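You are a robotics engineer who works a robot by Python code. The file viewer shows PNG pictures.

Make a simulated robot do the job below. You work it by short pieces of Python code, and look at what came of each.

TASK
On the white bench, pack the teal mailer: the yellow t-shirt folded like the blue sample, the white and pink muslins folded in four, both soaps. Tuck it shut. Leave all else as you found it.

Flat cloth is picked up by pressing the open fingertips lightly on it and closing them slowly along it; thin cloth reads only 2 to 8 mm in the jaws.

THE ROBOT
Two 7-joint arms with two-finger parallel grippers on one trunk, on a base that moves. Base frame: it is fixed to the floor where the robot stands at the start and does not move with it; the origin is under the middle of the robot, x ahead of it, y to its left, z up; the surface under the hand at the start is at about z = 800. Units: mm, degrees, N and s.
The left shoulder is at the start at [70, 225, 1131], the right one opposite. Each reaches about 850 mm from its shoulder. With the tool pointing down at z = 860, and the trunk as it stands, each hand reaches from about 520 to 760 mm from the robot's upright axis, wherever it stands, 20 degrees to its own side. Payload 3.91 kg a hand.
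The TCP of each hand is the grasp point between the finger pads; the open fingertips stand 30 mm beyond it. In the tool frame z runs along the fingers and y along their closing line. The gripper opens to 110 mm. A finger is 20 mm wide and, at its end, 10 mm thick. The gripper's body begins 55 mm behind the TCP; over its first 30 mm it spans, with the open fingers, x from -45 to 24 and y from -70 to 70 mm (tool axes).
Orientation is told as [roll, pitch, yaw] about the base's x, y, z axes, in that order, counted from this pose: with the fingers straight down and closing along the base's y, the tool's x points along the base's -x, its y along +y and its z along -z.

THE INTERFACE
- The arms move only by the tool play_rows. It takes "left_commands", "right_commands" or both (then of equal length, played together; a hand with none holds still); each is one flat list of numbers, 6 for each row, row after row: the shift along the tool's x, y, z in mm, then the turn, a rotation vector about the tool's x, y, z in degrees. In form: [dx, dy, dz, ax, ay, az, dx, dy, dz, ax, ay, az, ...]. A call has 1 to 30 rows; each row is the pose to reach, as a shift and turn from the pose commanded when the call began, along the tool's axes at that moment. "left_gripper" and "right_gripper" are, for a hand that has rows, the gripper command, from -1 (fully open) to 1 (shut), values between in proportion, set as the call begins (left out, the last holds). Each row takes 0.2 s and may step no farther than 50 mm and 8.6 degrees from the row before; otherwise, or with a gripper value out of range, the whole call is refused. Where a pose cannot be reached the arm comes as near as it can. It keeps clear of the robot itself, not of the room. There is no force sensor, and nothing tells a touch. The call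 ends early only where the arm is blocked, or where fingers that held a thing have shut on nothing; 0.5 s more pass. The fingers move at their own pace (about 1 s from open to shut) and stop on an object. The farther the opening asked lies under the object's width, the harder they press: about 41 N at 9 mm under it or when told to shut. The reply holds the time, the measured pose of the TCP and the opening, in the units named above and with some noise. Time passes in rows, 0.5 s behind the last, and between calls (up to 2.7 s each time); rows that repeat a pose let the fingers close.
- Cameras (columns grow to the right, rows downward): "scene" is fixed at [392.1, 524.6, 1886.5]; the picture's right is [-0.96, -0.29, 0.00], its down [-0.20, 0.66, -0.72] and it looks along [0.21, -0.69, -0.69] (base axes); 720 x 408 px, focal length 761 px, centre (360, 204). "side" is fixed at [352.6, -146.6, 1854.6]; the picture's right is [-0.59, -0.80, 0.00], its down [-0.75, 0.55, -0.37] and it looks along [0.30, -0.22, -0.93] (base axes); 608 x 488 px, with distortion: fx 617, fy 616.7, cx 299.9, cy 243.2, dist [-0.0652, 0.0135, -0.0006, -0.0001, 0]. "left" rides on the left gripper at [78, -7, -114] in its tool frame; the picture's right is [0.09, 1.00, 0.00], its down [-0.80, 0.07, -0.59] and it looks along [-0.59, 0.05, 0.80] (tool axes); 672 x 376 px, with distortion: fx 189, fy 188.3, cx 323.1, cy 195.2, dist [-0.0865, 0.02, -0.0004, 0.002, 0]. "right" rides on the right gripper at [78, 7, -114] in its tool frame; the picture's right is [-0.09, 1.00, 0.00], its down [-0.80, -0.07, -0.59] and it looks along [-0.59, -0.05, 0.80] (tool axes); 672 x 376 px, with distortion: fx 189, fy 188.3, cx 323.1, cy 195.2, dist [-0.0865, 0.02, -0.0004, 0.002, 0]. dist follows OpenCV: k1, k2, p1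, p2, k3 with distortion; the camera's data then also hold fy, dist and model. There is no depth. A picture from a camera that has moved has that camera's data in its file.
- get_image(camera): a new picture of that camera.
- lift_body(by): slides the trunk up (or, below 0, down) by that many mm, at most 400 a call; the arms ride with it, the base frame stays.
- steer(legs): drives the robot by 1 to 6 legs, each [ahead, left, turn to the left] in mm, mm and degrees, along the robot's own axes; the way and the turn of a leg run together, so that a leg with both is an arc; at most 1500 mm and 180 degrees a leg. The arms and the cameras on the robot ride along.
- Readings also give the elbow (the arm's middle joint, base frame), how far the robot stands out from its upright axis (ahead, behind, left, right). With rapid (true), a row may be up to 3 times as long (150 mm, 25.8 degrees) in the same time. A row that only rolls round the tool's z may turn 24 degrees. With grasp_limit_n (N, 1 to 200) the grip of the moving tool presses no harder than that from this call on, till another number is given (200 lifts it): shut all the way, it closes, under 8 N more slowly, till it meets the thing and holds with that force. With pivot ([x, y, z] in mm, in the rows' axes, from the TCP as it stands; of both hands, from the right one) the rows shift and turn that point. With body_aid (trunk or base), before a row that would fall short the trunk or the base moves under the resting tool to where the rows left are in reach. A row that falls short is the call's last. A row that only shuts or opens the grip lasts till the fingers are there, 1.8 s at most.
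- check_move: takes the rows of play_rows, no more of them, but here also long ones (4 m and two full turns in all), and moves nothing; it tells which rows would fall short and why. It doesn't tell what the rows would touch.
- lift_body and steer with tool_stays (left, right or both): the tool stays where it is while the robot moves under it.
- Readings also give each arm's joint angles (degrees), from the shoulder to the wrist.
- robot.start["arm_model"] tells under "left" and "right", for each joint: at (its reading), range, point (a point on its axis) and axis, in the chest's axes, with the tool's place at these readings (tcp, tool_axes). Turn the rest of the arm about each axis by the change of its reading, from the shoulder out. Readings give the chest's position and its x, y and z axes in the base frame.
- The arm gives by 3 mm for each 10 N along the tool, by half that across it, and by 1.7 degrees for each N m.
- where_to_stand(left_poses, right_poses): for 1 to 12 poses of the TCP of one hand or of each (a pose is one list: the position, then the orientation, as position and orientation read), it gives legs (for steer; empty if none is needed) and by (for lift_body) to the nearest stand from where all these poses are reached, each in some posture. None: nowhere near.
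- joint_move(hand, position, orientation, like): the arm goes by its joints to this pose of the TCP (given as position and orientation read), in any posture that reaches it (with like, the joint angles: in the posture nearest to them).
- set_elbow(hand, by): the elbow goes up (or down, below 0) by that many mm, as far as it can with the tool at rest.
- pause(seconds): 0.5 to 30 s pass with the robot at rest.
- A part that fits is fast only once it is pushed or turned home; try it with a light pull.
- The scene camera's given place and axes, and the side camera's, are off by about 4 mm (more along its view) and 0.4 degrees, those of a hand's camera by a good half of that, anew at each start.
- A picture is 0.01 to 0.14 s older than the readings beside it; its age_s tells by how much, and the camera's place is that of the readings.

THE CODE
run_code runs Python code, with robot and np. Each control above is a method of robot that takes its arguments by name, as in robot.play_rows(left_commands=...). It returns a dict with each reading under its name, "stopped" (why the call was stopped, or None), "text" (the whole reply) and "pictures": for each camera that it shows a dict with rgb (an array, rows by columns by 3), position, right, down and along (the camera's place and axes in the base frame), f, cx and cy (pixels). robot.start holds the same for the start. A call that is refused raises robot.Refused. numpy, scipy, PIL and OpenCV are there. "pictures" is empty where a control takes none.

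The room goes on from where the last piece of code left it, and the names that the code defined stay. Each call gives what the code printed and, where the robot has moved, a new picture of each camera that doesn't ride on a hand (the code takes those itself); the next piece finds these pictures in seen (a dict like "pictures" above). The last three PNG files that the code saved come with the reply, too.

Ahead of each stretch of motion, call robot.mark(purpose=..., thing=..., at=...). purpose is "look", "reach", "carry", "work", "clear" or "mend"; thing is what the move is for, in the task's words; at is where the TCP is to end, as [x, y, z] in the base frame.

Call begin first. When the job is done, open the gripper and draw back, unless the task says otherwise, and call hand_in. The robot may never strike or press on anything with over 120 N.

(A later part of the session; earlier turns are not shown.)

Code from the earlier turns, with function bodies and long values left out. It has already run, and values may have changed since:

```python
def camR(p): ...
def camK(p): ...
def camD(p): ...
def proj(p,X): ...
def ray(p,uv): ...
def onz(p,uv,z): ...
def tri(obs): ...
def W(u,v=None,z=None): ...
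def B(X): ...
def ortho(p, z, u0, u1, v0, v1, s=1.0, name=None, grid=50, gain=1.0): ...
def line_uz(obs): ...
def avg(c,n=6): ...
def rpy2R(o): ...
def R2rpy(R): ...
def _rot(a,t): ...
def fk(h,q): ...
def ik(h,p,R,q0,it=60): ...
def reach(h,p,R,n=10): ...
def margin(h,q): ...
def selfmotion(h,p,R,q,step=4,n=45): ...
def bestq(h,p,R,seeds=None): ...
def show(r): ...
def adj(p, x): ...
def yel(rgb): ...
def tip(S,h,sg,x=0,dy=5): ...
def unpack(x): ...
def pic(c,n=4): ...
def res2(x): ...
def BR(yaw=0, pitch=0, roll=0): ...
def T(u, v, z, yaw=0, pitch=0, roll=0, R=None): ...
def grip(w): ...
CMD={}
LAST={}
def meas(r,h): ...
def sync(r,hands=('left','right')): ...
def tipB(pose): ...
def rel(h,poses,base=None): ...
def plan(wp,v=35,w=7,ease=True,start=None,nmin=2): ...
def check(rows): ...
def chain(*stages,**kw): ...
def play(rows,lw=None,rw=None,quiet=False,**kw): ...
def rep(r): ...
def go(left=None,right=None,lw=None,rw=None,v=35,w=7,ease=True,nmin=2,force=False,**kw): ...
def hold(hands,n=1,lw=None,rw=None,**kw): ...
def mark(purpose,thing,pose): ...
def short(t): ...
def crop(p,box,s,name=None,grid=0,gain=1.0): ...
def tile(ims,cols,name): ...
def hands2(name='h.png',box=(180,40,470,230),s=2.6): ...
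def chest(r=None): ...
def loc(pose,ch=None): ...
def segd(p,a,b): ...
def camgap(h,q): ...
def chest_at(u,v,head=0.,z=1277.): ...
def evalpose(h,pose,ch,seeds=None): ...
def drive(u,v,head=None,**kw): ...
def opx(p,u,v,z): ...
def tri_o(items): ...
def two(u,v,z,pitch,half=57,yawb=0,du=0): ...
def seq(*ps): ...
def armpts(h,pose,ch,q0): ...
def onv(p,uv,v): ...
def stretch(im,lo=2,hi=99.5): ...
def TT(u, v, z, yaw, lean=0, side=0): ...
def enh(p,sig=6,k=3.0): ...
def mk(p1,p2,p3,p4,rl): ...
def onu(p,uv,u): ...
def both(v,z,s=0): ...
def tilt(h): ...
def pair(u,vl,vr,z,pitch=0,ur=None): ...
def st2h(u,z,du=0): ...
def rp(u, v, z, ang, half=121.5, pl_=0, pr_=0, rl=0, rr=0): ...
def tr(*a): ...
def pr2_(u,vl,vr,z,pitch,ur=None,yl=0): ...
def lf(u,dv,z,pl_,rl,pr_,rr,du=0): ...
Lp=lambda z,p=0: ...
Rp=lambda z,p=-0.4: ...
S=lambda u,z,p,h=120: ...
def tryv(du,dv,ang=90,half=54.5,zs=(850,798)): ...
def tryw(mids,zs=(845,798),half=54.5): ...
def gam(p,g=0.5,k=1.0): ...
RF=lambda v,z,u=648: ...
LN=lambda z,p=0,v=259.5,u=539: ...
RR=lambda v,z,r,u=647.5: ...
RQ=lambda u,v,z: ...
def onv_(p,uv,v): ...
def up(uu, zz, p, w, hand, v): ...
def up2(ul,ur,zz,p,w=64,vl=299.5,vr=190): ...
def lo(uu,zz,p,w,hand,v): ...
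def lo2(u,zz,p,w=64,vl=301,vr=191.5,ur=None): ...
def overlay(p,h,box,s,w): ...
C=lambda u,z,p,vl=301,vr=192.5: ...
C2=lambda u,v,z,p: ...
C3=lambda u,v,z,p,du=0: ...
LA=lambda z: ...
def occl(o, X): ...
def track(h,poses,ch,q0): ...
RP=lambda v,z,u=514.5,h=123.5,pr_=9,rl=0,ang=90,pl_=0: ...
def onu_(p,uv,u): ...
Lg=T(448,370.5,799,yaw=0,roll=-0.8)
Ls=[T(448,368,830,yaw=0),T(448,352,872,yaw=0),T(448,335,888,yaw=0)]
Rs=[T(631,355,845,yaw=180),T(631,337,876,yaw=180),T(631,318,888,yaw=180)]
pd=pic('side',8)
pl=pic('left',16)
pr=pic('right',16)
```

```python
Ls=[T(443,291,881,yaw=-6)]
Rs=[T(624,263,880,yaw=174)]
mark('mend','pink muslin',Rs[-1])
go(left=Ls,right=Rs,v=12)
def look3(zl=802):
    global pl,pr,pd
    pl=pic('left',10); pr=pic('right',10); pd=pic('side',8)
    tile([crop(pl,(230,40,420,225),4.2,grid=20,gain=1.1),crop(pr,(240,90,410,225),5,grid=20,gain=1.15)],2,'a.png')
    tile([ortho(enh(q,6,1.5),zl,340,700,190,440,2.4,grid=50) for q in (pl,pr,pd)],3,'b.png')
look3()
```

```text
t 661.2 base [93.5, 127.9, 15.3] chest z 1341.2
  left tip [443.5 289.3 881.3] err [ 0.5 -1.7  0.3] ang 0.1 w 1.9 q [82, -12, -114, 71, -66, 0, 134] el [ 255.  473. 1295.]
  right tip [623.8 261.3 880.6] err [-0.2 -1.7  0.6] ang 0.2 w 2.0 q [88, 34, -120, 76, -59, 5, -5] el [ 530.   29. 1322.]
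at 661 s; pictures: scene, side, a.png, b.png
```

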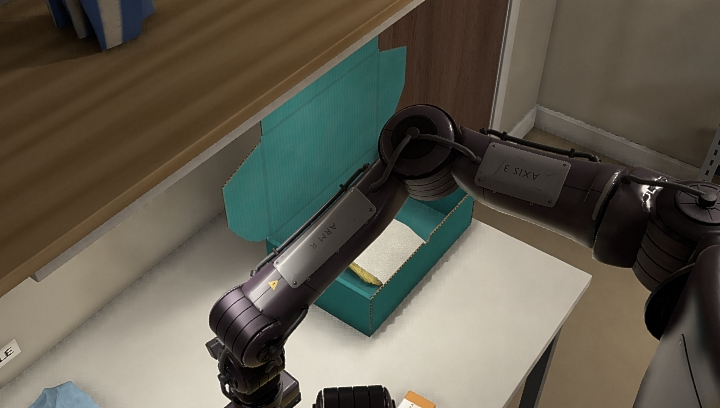

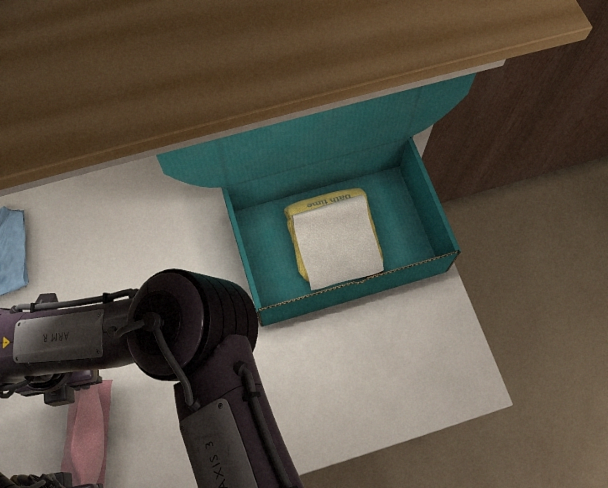

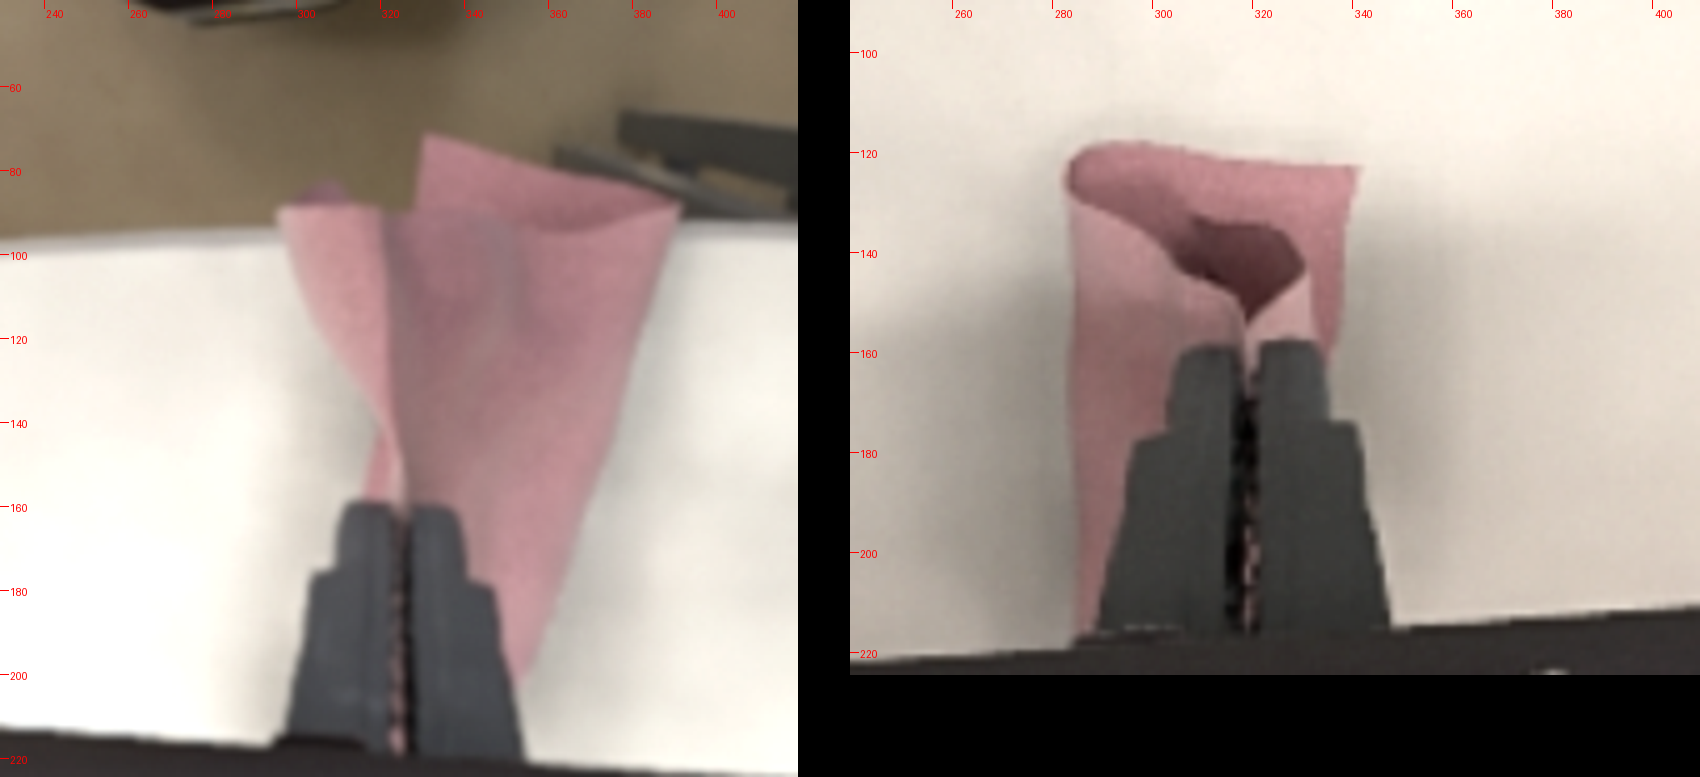

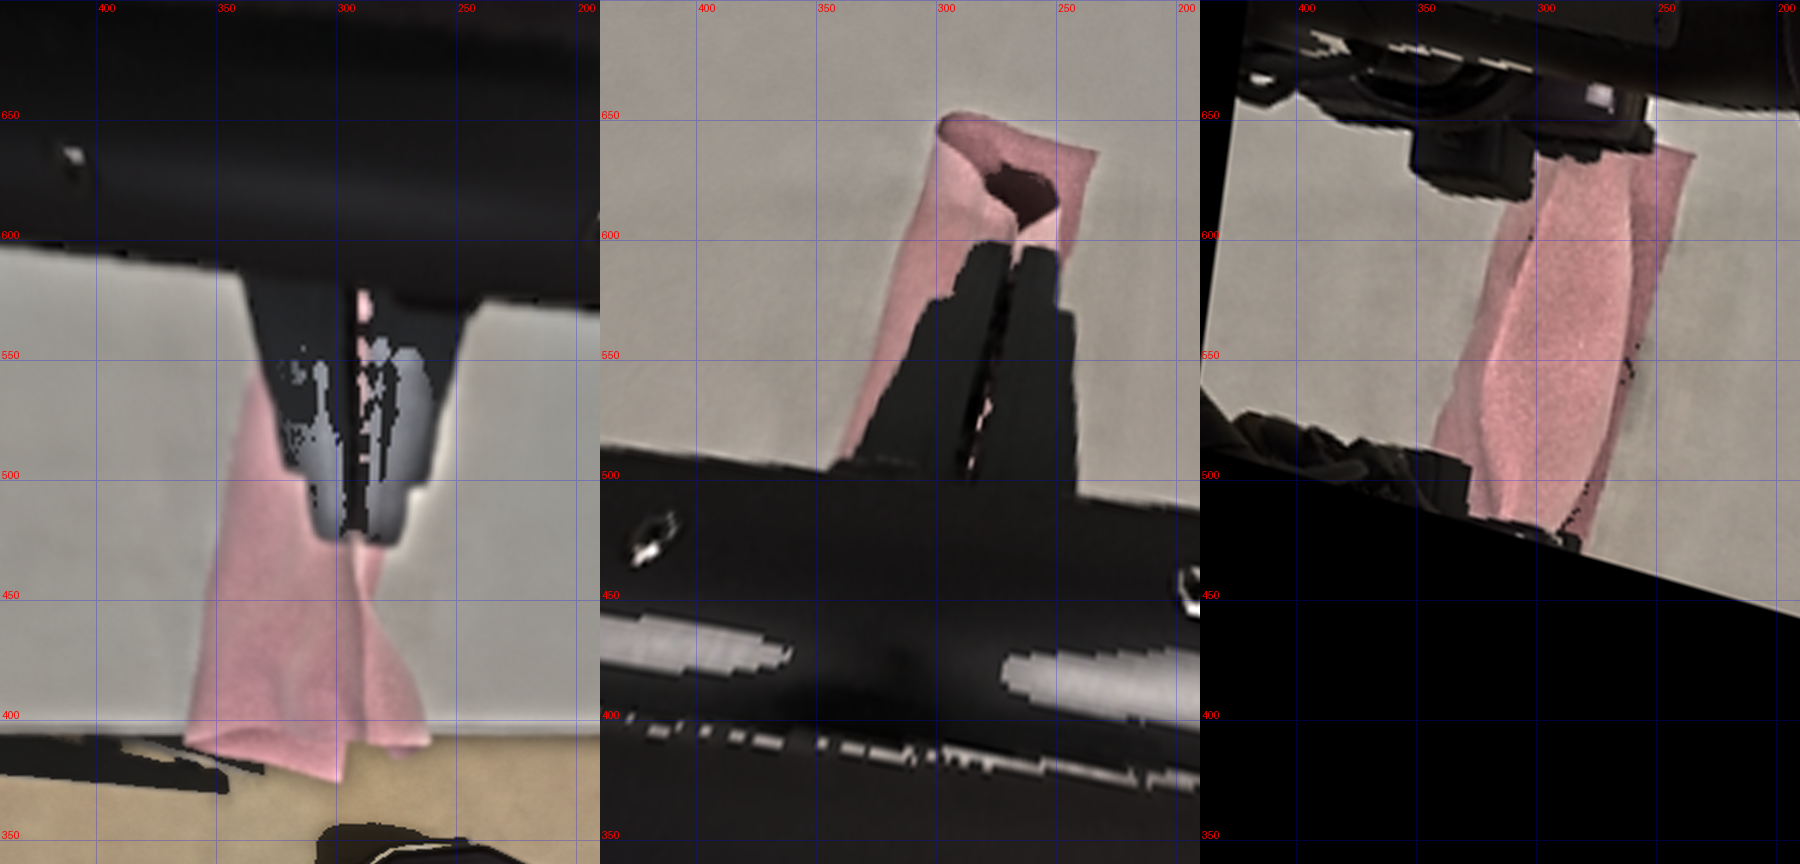

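```python
pr=pic('right',20)
crop(pr,(275,108,350,165),16,'a.png',grid=10,gain=1.5)
for uv in ((319,153),(331,143),(326,136),(320,134),(306,133),(306,143),(295,134),(283,124),(342,123)):
    print(uv,[onu_(pr,uv,u).round().tolist() for u in (632,636,640,644,650)])
print(B(pr['position']).round())
```

```text
(319, 153) [[632.0, 258.0, 866.0], [636.0, 257.0, 875.0], [640.0, 257.0, 885.0], [644.0, 256.0, 894.0], [650.0, 254.0, 908.0]]
(331, 143) [[632.0, 247.0, 847.0], [636.0, 247.0, 857.0], [640.0, 246.0, 868.0], [644.0, 246.0, 878.0], [650.0, 246.0, 894.0]]
(326, 136) [[632.0, 251.0, 824.0], [636.0, 251.0, 836.0], [640.0, 250.0, 847.0], [644.0, 250.0, 859.0], [650.0, 249.0, 877.0]]
(320, 134) [[632.0, 258.0, 813.0], [636.0, 257.0, 825.0], [640.0, 256.0, 838.0], [644.0, 255.0, 851.0], [650.0, 254.0, 869.0]]
(306, 133) [[632.0, 275.0, 799.0], [636.0, 273.0, 812.0], [640.0, 271.0, 826.0], [644.0, 270.0, 839.0], [650.0, 267.0, 859.0]]
(306, 143) [[632.0, 273.0, 833.0], [636.0, 271.0, 845.0], [640.0, 269.0, 856.0], [644.0, 267.0, 867.0], [650.0, 265.0, 884.0]]
(295, 134) [[632.0, 290.0, 794.0], [636.0, 287.0, 808.0], [640.0, 284.0, 821.0], [644.0, 281.0, 835.0], [650.0, 277.0, 855.0]]
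(283, 124) [[632.0, 317.0, 729.0], [636.0, 313.0, 747.0], [640.0, 308.0, 764.0], [644.0, 304.0, 782.0], [650.0, 297.0, 808.0]]
(342, 123) [[632.0, 231.0, 787.0], [636.0, 231.0, 801.0], [640.0, 232.0, 815.0], [644.0, 233.0, 829.0], [650.0, 234.0, 850.0]]
[ 700.  242. 1024.]
at 661 s; pictures: a.png
```

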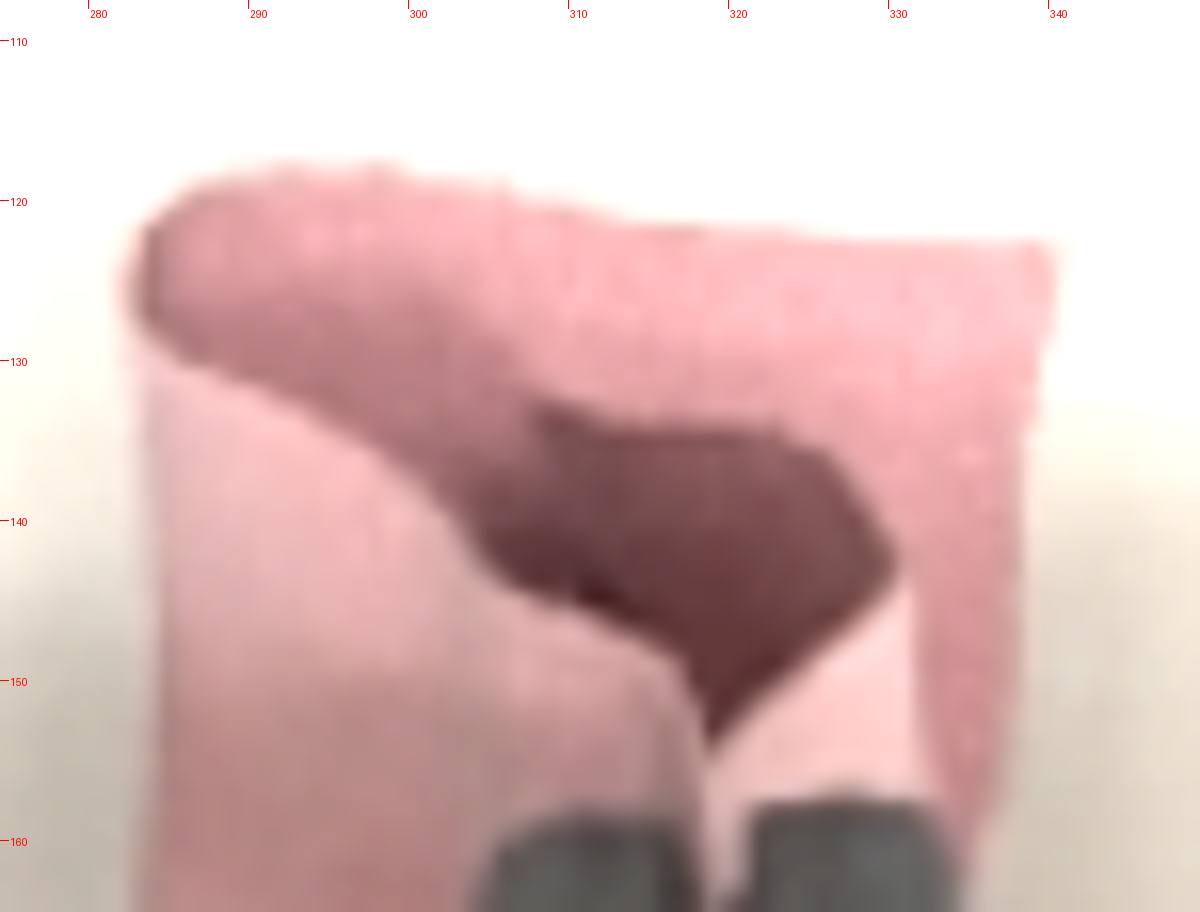

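```python
def PP(v,z,rl=0,ul=476,ur=659,pr_=6,dv=0,yw=0,pl_=0): return {'left':T(ul,v+dv,z,yaw=yw,roll=rl,pitch=pl_),'right':T(ur,v-dv,z,yaw=180+yw,pitch=pr_,roll=rl)}
wp=seq(PP(310,925,ul=453,ur=635,dv=10,yw=-4,pr_=3),PP(375,980,ul=470,ur=653,dv=3,pr_=7),PP(425,988,pr_=10))
rows1=plan(wp,v=28,w=7); print(len(rows1['left']),check(rows1))
wp2=seq(PP(408,958,pr_=10,rl=3),PP(355,903,pr_=7,rl=8),PP(295,848,pr_=4,rl=15),PP(240,816,pr_=2,rl=22))
rows2=plan(wp2,v=24,w=7,start={h:rows1[h][-1] for h in rows1})
rows={h:rows1[h]+rows2[h] for h in rows1}; print(len(rows['left']),check(rows))
ch=chest_at(45.5,152,15.3,1342)
for h in rows: print(h,track(h,rows[h][::2]+rows[h][-1:],ch,LAST['r'][h+'_joint angles']))
```

```text
9 every row is in reach
22 left hand would fall short: row 17, 18, 19, 20, 21, 22 (row 17: the arm would meet the robot's body; short by 22.0 mm and 2.0 degrees; no clear posture reaches the last pose from here; it does with the base 0.0 mm ahead and -200.0 to the left; it does with the tool turned by [-9.0, -26.0, -11.0] degrees about the base axes; with body_aid the robot looks for a place from which the rows are in reach)
left ([13, 15, 17, 20, 21, 19, 14, 8, 2, 4, -1, -1], array([ 28.89006278, -18.54830128, -56.42789192,  54.45264636,
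       -22.7245531 , -92.01035208,  44.35023899]))
right ([25, 24, 21, 20, 19, 22, 26, 30, 35, 40, 45, 46], array([ 62.90508483,  49.8068769 , -98.0967845 ,  70.92653715,
       -38.00013887,   4.08311571, -35.01694937]))
at 661 s; pictures: scene, side
```

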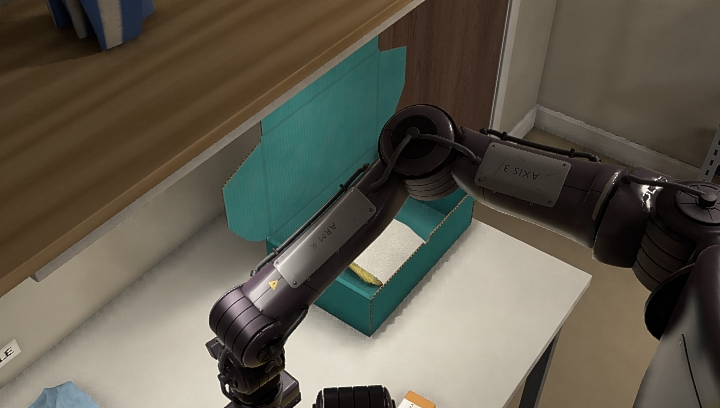

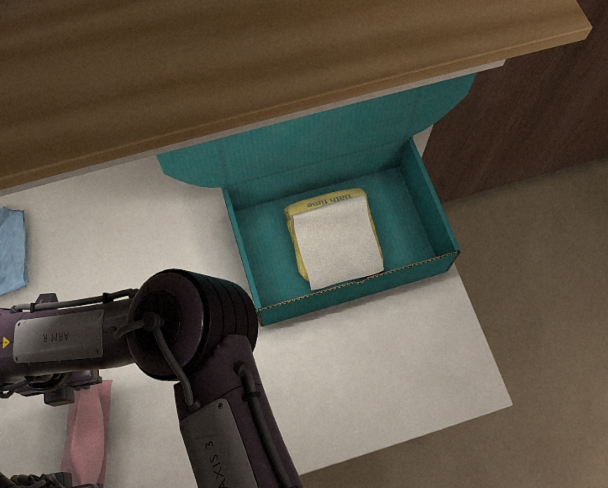

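```python
wp=seq(PP(310,925,ul=453,ur=635,dv=10,yw=-4,pr_=3),PP(380,980,ul=466,ur=649,dv=3,pr_=7),PP(435,986,ul=470,ur=653,pr_=11))
rows1=plan(wp,v=28,w=7)
K=dict(ul=470,ur=653)
wp2=seq(PP(420,958,pr_=10,**K),PP(372,903,pr_=7,**K),PP(325,850,pr_=4,rl=1,**K),PP(286,815,pr_=2,rl=2,**K))
rows2=plan(wp2,v=24,w=7,start={h:rows1[h][-1] for h in rows1})
rows={h:rows1[h]+rows2[h] for h in rows1}; print(len(rows['left']),check(rows))
for h in rows: print(h,track(h,rows[h][::2]+rows[h][-1:],ch,LAST['r'][h+'_joint angles']))
for nm,P in (('pinch',PP(325,799,ul=422,ur=650,pr_=0)),('top',PP(425,945,ul=392,ur=620,pr_=8)),('end',PP(265,815,ul=392,ur=620,pr_=0))):
    print(nm,[evalpose(h,P[h],ch) for h in P])
```

```text
22 left hand would fall short: row 21, 22 (row 21: the arm would meet the robot's body; short by 8.0 mm and 0.0 degrees; the last pose is in reach with the trunk moved by -50.0 mm; with body_aid the robot looks for a place from which the rows are in reach)
left ([12, 14, 17, 20, 23, 23, 20, 18, 14, 11, 6, 6], array([ 43.56774392, -16.89231207, -60.61657045,  40.37841134,
       -69.31558554, -59.83495109,  88.33040855]))
right ([25, 24, 21, 21, 19, 19, 22, 22, 25, 28, 29, 30], array([  74.94169506,   25.13195833, -115.01702245,   53.92130808,
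        -53.92666658,    5.30933274,  -21.1484051 ]))
pinch ['17 [65, -6, -107, 61, -65, -15, 123]', '27 [71, 10, -119, 32, -56, 15, -24]']
top ['24 [99, 11, -122, 95, -60, 7, 139]', '20 [93, 4, -126, 53, -61, 16, -1]']
end ['14 [64, -8, -106, 69, -69, -20, 133]', '28 [76, 29, -115, 63, -56, 3, -18]']
at 661 s; pictures: scene, side
```

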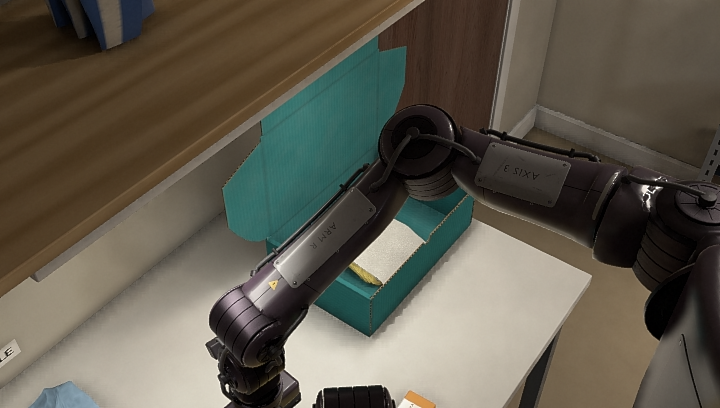

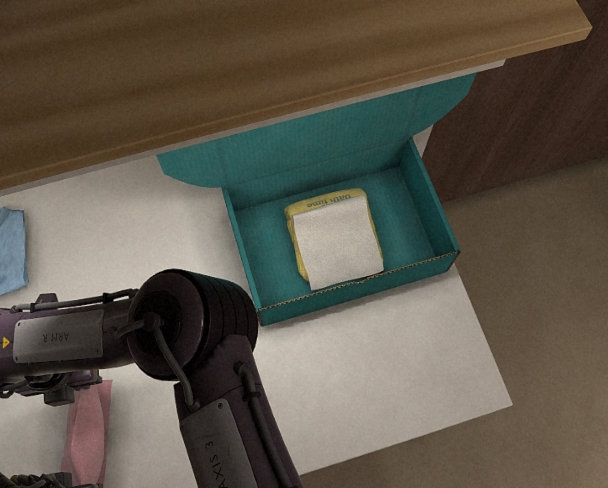

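```python
K=dict(ul=472,ur=653,dv=14,yw=-8,pl_=4)
wp=seq(PP(310,925,ul=453,ur=634,dv=14,yw=-7,pr_=3),PP(375,980,ul=467,ur=648,dv=14,yw=-8,pr_=7,pl_=3),PP(432,986,pr_=10,**K))
rows1=plan(wp,v=28,w=7)
wp2=seq(PP(417,958,pr_=9,**K),PP(370,903,pr_=6,**K),PP(323,850,pr_=4,**K),PP(286,815,pr_=2,**K))
rows2=plan(wp2,v=24,w=7,start={h:rows1[h][-1] for h in rows1})
rows={h:rows1[h]+rows2[h] for h in rows1}; t=check(rows); print(len(rows['left']),t)
if 'every row' in t:
    mark('mend','pink muslin',rows1['right'][-1]); play(rows1); look3()
```

```text
20 every row is in reach
t 664.2 base [93.5, 127.9, 15.3] chest z 1340.7
  left tip [472.  444.9 986.4] err [-0.  -1.1  0.4] ang 0.2 w 1.9 q [97, 9, -111, 80, -68, 7, 120] el [ 204.  569. 1370.]
  right tip [652.7 416.1 985.6] err [-0.3 -1.9 -0.4] ang 0.3 w 2.0 q [95, 8, -118, 52, -69, 10, 0] el [ 491.  155. 1357.]
at 665 s; pictures: scene, side, a.png, b.png
```

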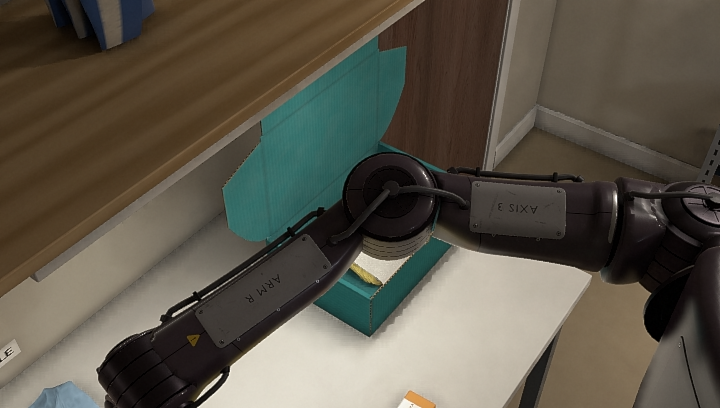

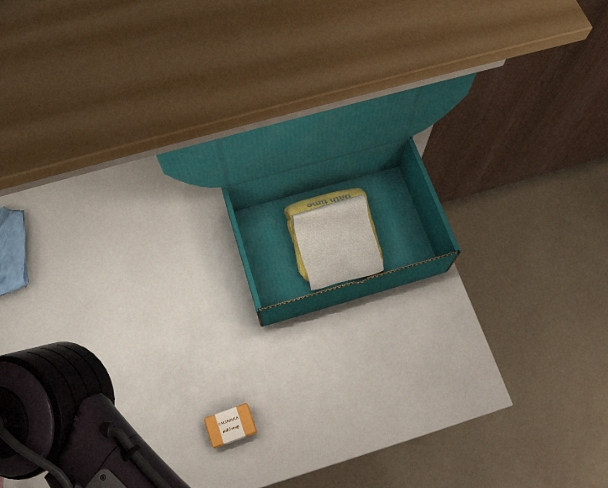

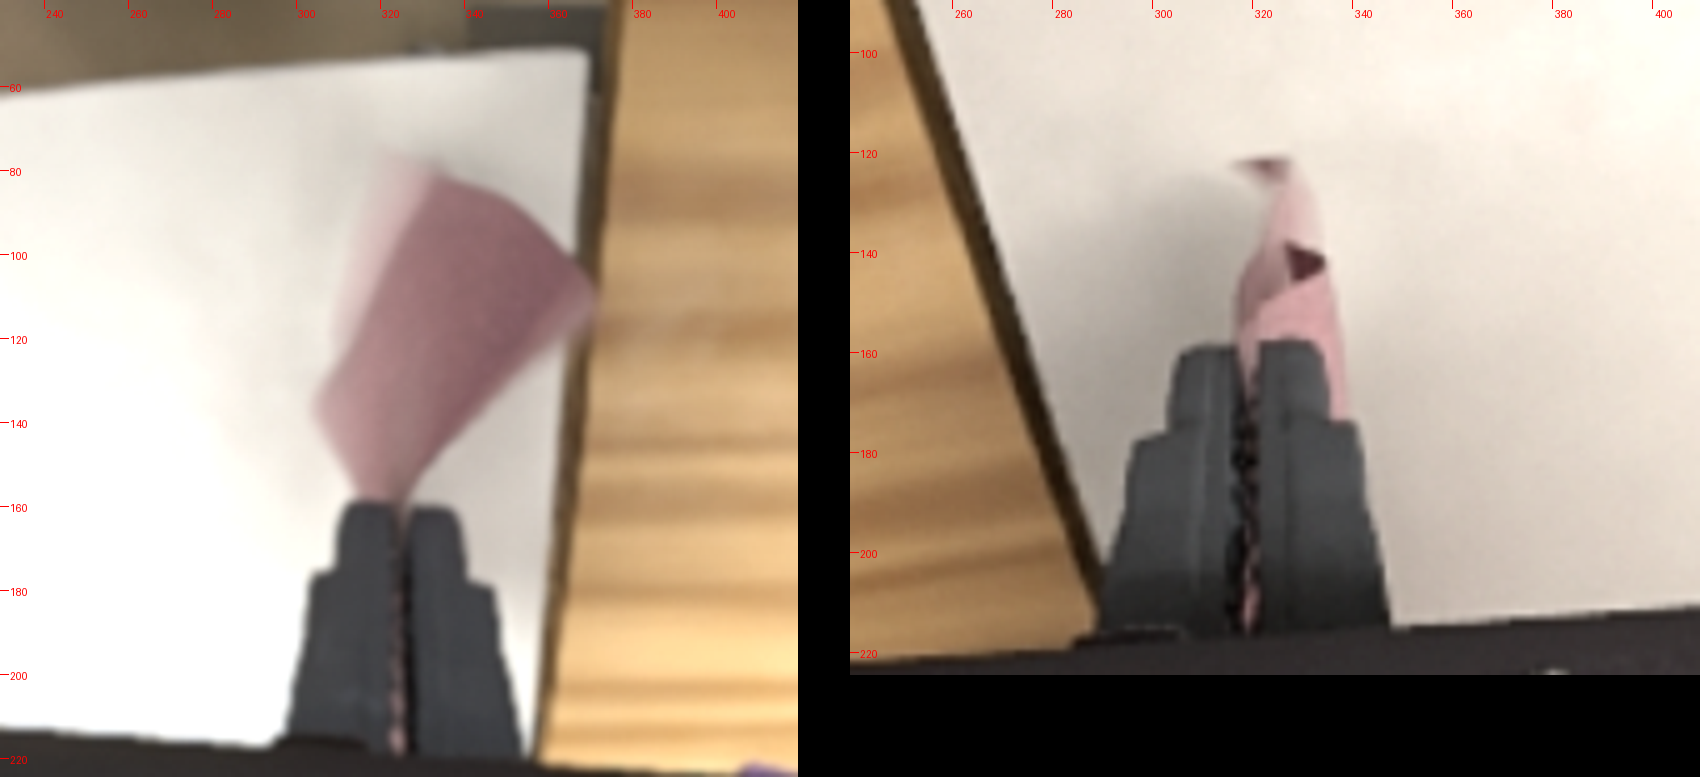

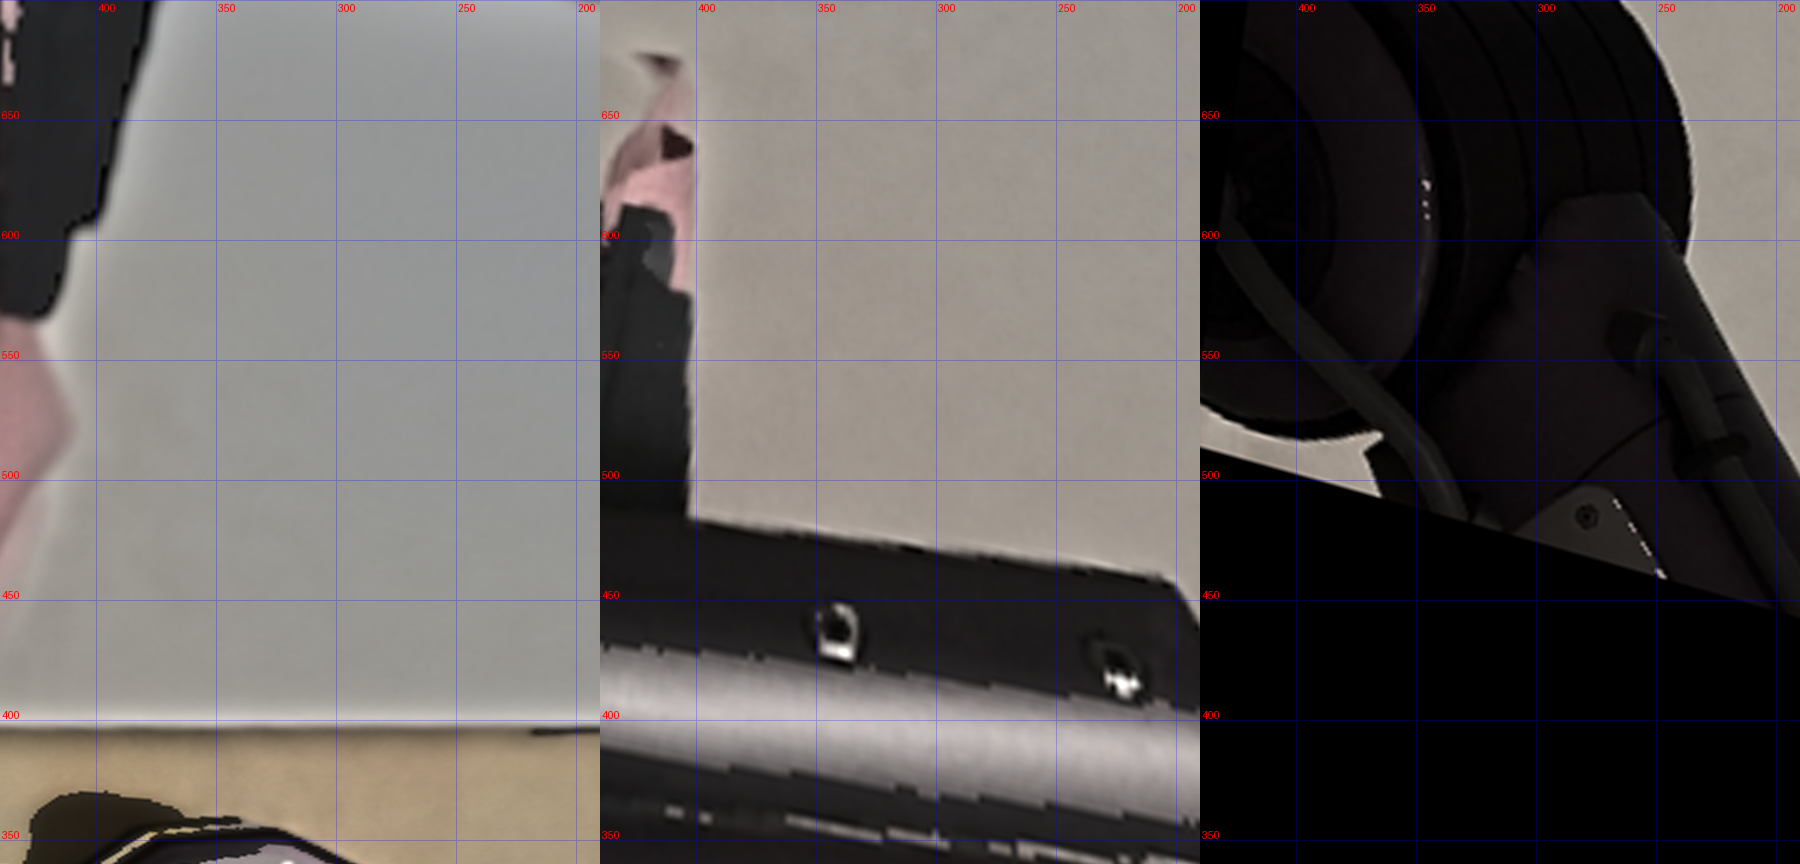

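```python
mark('mend','pink muslin',rows2['right'][-1]); play(rows2)
def look3(zl=804,v0=220,v1=500):
    global pl,pr,pd
    pl=pic('left',8); pr=pic('right',8); pd=pic('side',6)
    tile([crop(pl,(200,20,500,225),3.1,grid=20,gain=1.1),crop(pr,(150,70,410,225),3.6,grid=20,gain=1.1)],2,'a.png')
    tile([ortho(enh(q,6,1.5),zl,340,720,v0,v1,2.2,grid=50) for q in (pl,pr,pd)],3,'b.png')
look3()
```

```text
t 668.4 base [93.5, 127.9, 15.3] chest z 1342.5
  left tip [472.5 297.9 815.4] err [ 0.5 -2.1  0.4] ang 0.2 w 1.9 q [71, -14, -116, 56, -60, -7, 120] el [ 247.  452. 1242.]
  right tip [653.1 270.5 815.4] err [ 0.1 -1.5  0.4] ang 0.3 w 2.0 q [79, 26, -122, 59, -52, 7, -8] el [ 518.   66. 1279.]
at 668 s; pictures: scene, side, a.png, b.png
```

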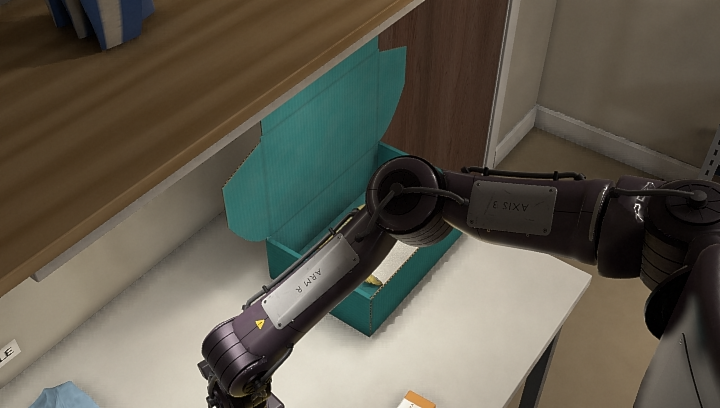

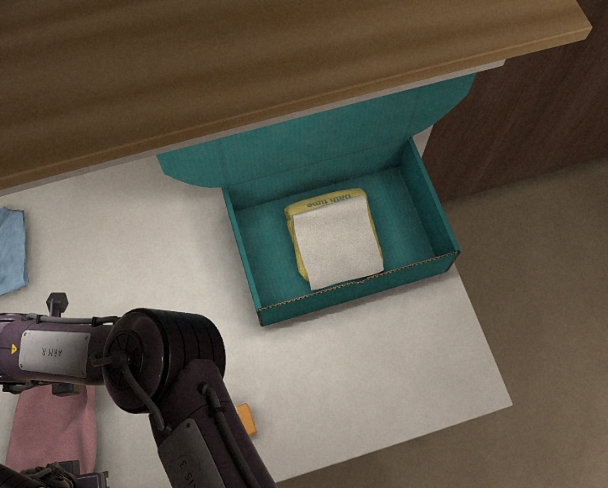

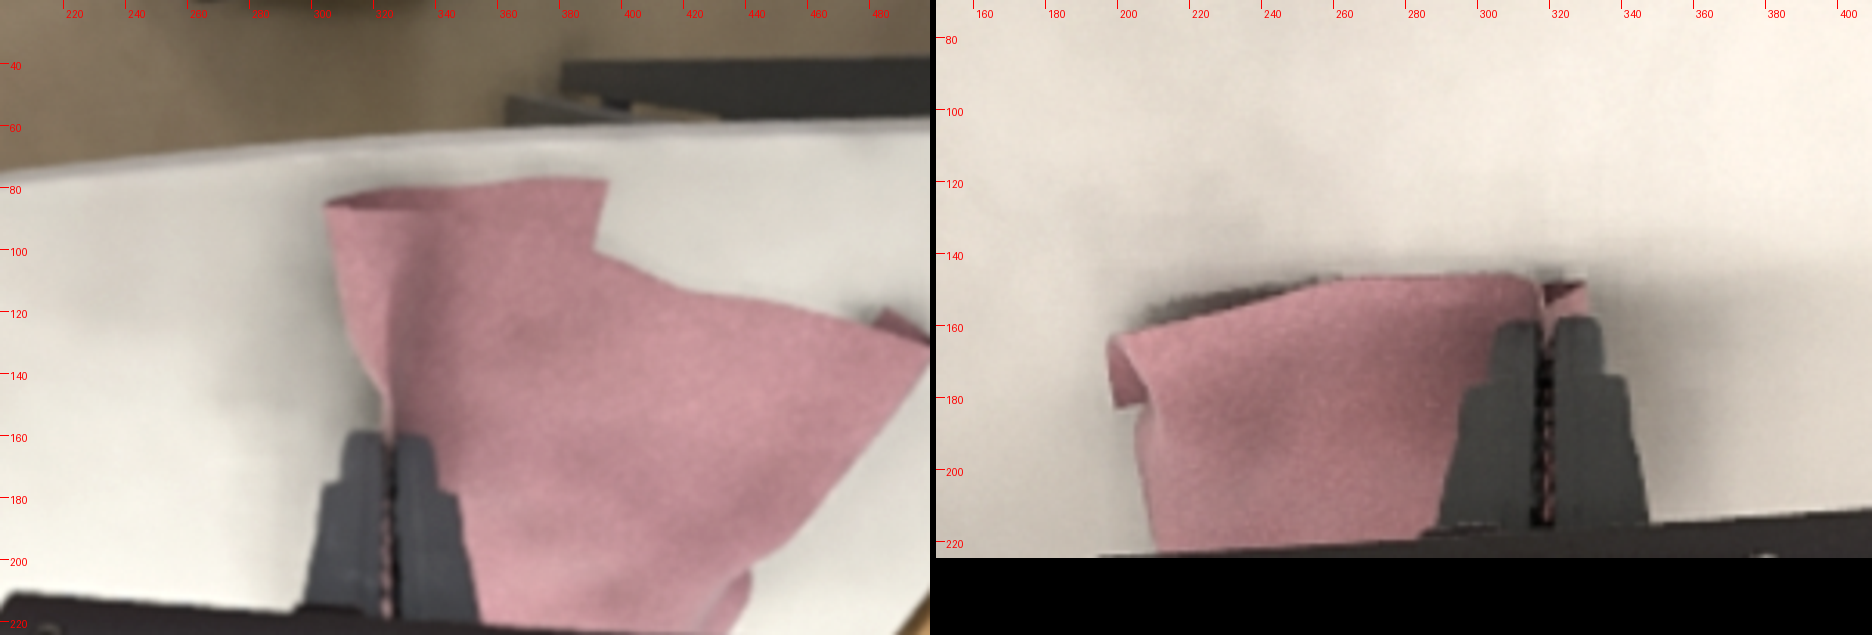

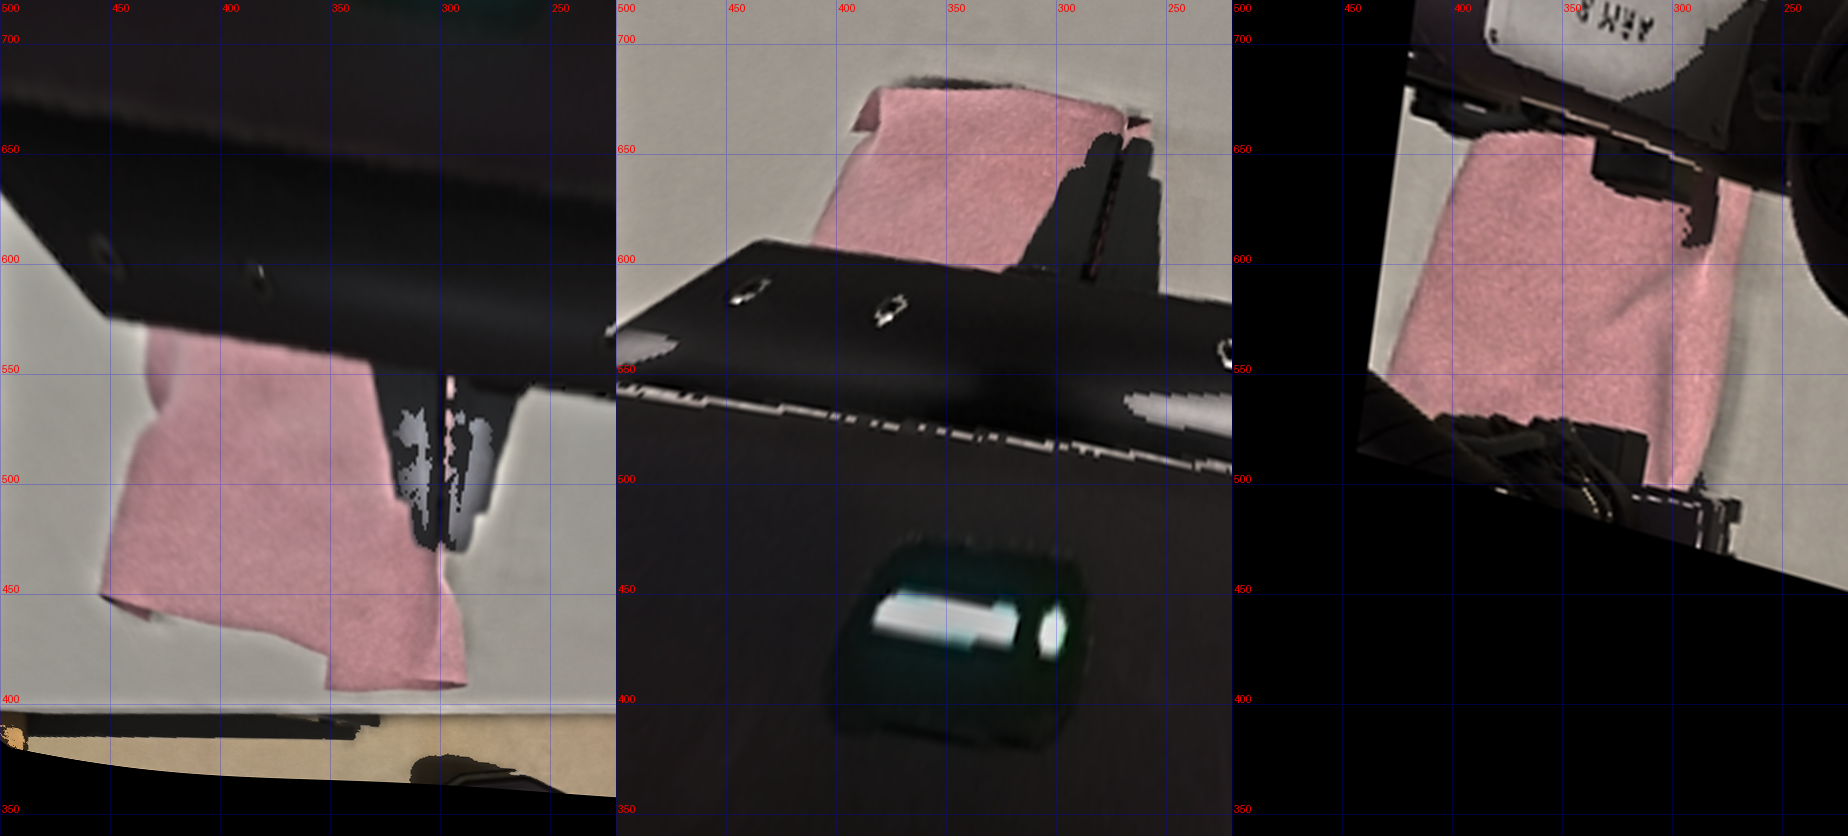

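```python
e=(CMD['right'][0]+W(0,-90,0)-W(0,0,0),CMD['right'][1])
mark('mend','pink muslin',e)
r=drive(45.5,62)
look3(804,130,410)
```

```text
base uv [47.5 65.1] heading 15.0
t 670.1 base [66.5, 45.5, 15.0] chest z 1342.5
  left tip [472.5 207.7 815.2] err [0. 0. 0.] ang 0.0 w 1.9 q [71, -14, -116, 56, -60, -7, 120] el [ 247.  363. 1242.]
  right tip [653.7 180.3 815.6] err [0. 0. 0.] ang 0.0 w 2.0 q [79, 25, -122, 58, -52, 7, -8] el [ 518.  -22. 1279.]
at 670 s; pictures: scene, side, a.png, b.png
```

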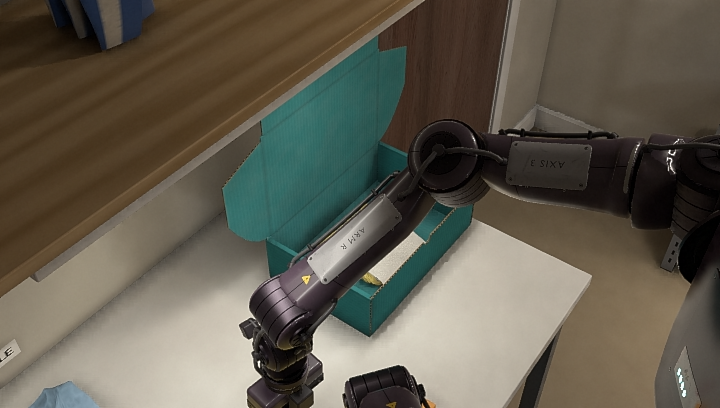

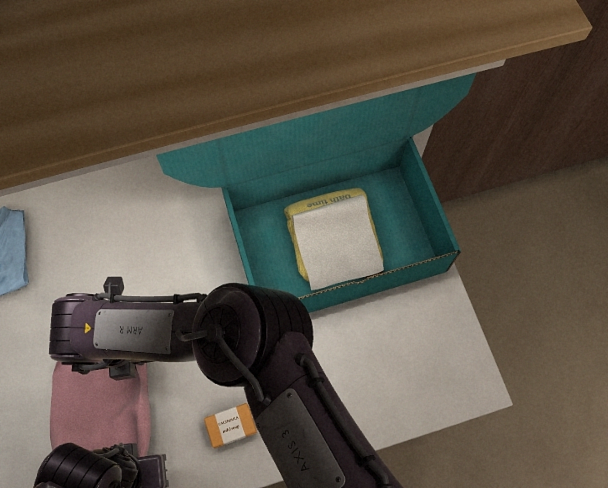

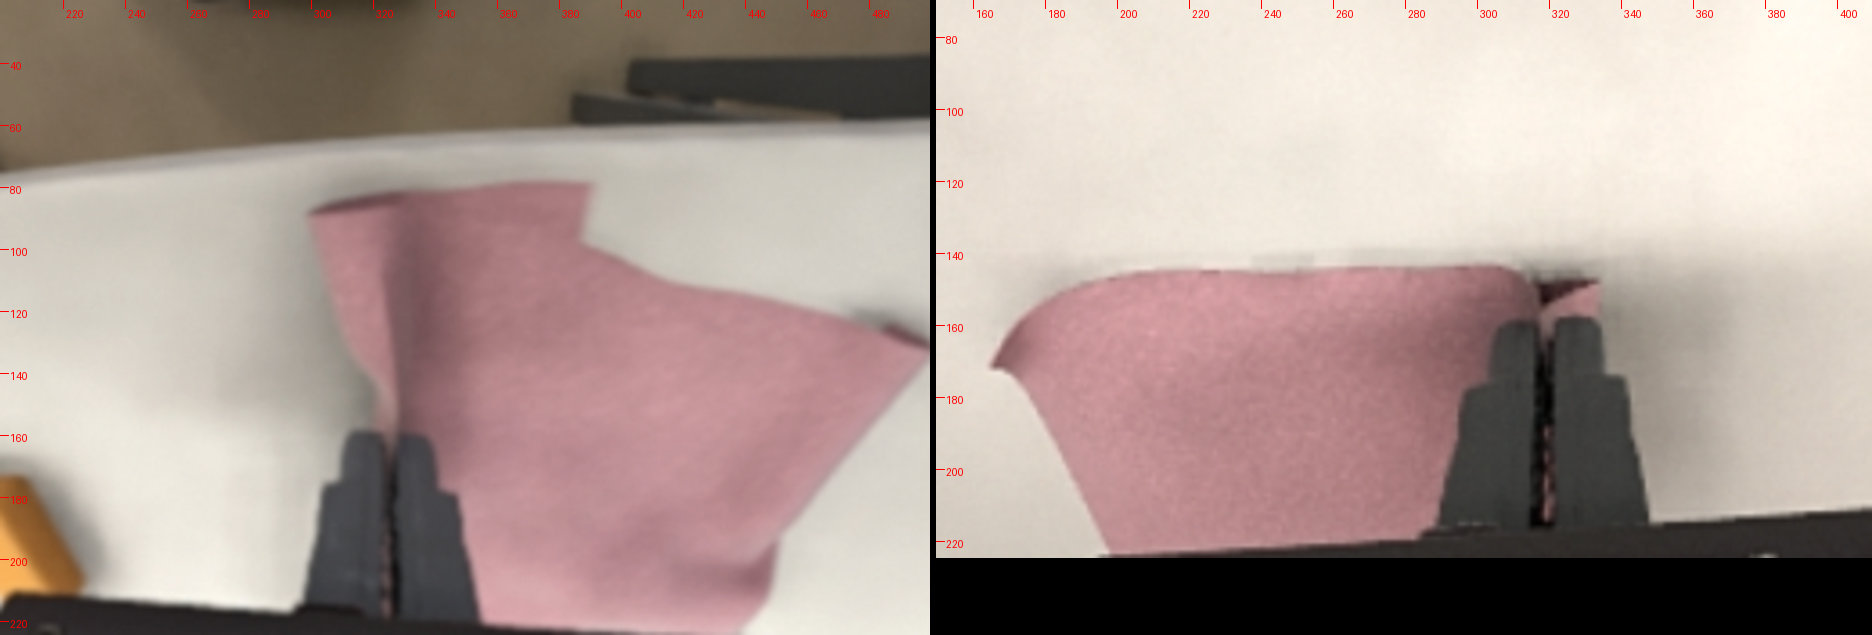

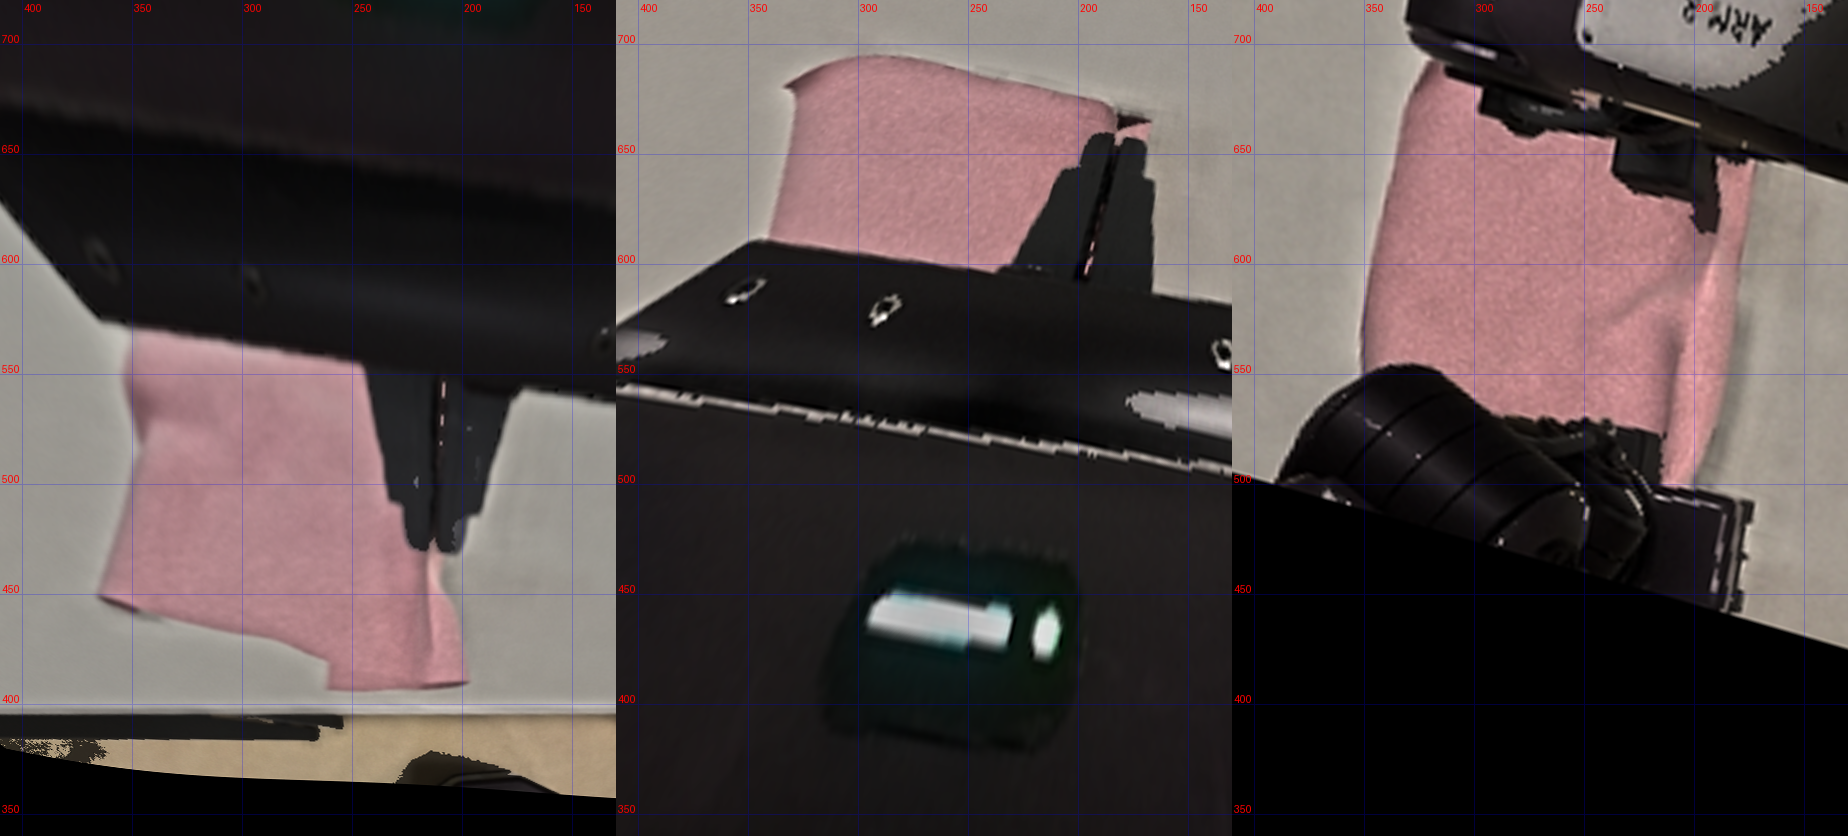

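```python
mark('mend','pink muslin',T(655,206,840,yaw=167))
hold(['left','right'],2,lw=43,rw=43,quiet=True)
go(left=[T(470,210,850,yaw=-8,pitch=3),T(452,238,856,yaw=-11,pitch=1),T(441,257,845,yaw=-13)],right=[T(653,182,850,yaw=172,pitch=2),T(654,196,856,yaw=169,pitch=1),T(655,207,845,yaw=167)],v=18)
def look3(zl=804,v0=220,v1=500,u0=340,u1=720,s=2.2):
    global pl,pr,pd
    pl=pic('left',8); pr=pic('right',8); pd=pic('side',6)
    tile([crop(enh(pl,6,1.5),(200,70,480,225),3.3,grid=20),crop(enh(pr,6,1.5),(170,70,430,225),3.6,grid=20)],2,'a.png')
    tile([ortho(enh(q,6,1.5),zl,u0,u1,v0,v1,s,grid=50) for q in (pl,pr,pd)],3,'b.png')
look3(804,130,410)
```

```text
t 674.0 base [66.6, 45.8, 15.0] chest z 1343.3
  left tip [440.8 256.9 844.7] err [-0.2 -0.1 -0.3] ang 0.3 w 42.7 q [77, -4, -114, 68, -64, -5, 117] el [ 235.  416. 1267.]
  right tip [654.3 207.  844.1] err [-0.7  0.  -0.9] ang 0.2 w 43.4 q [80, 22, -119, 54, -58, 11, -5] el [ 515.   -4. 1287.]
at 674 s; pictures: scene, side, a.png, b.png
```

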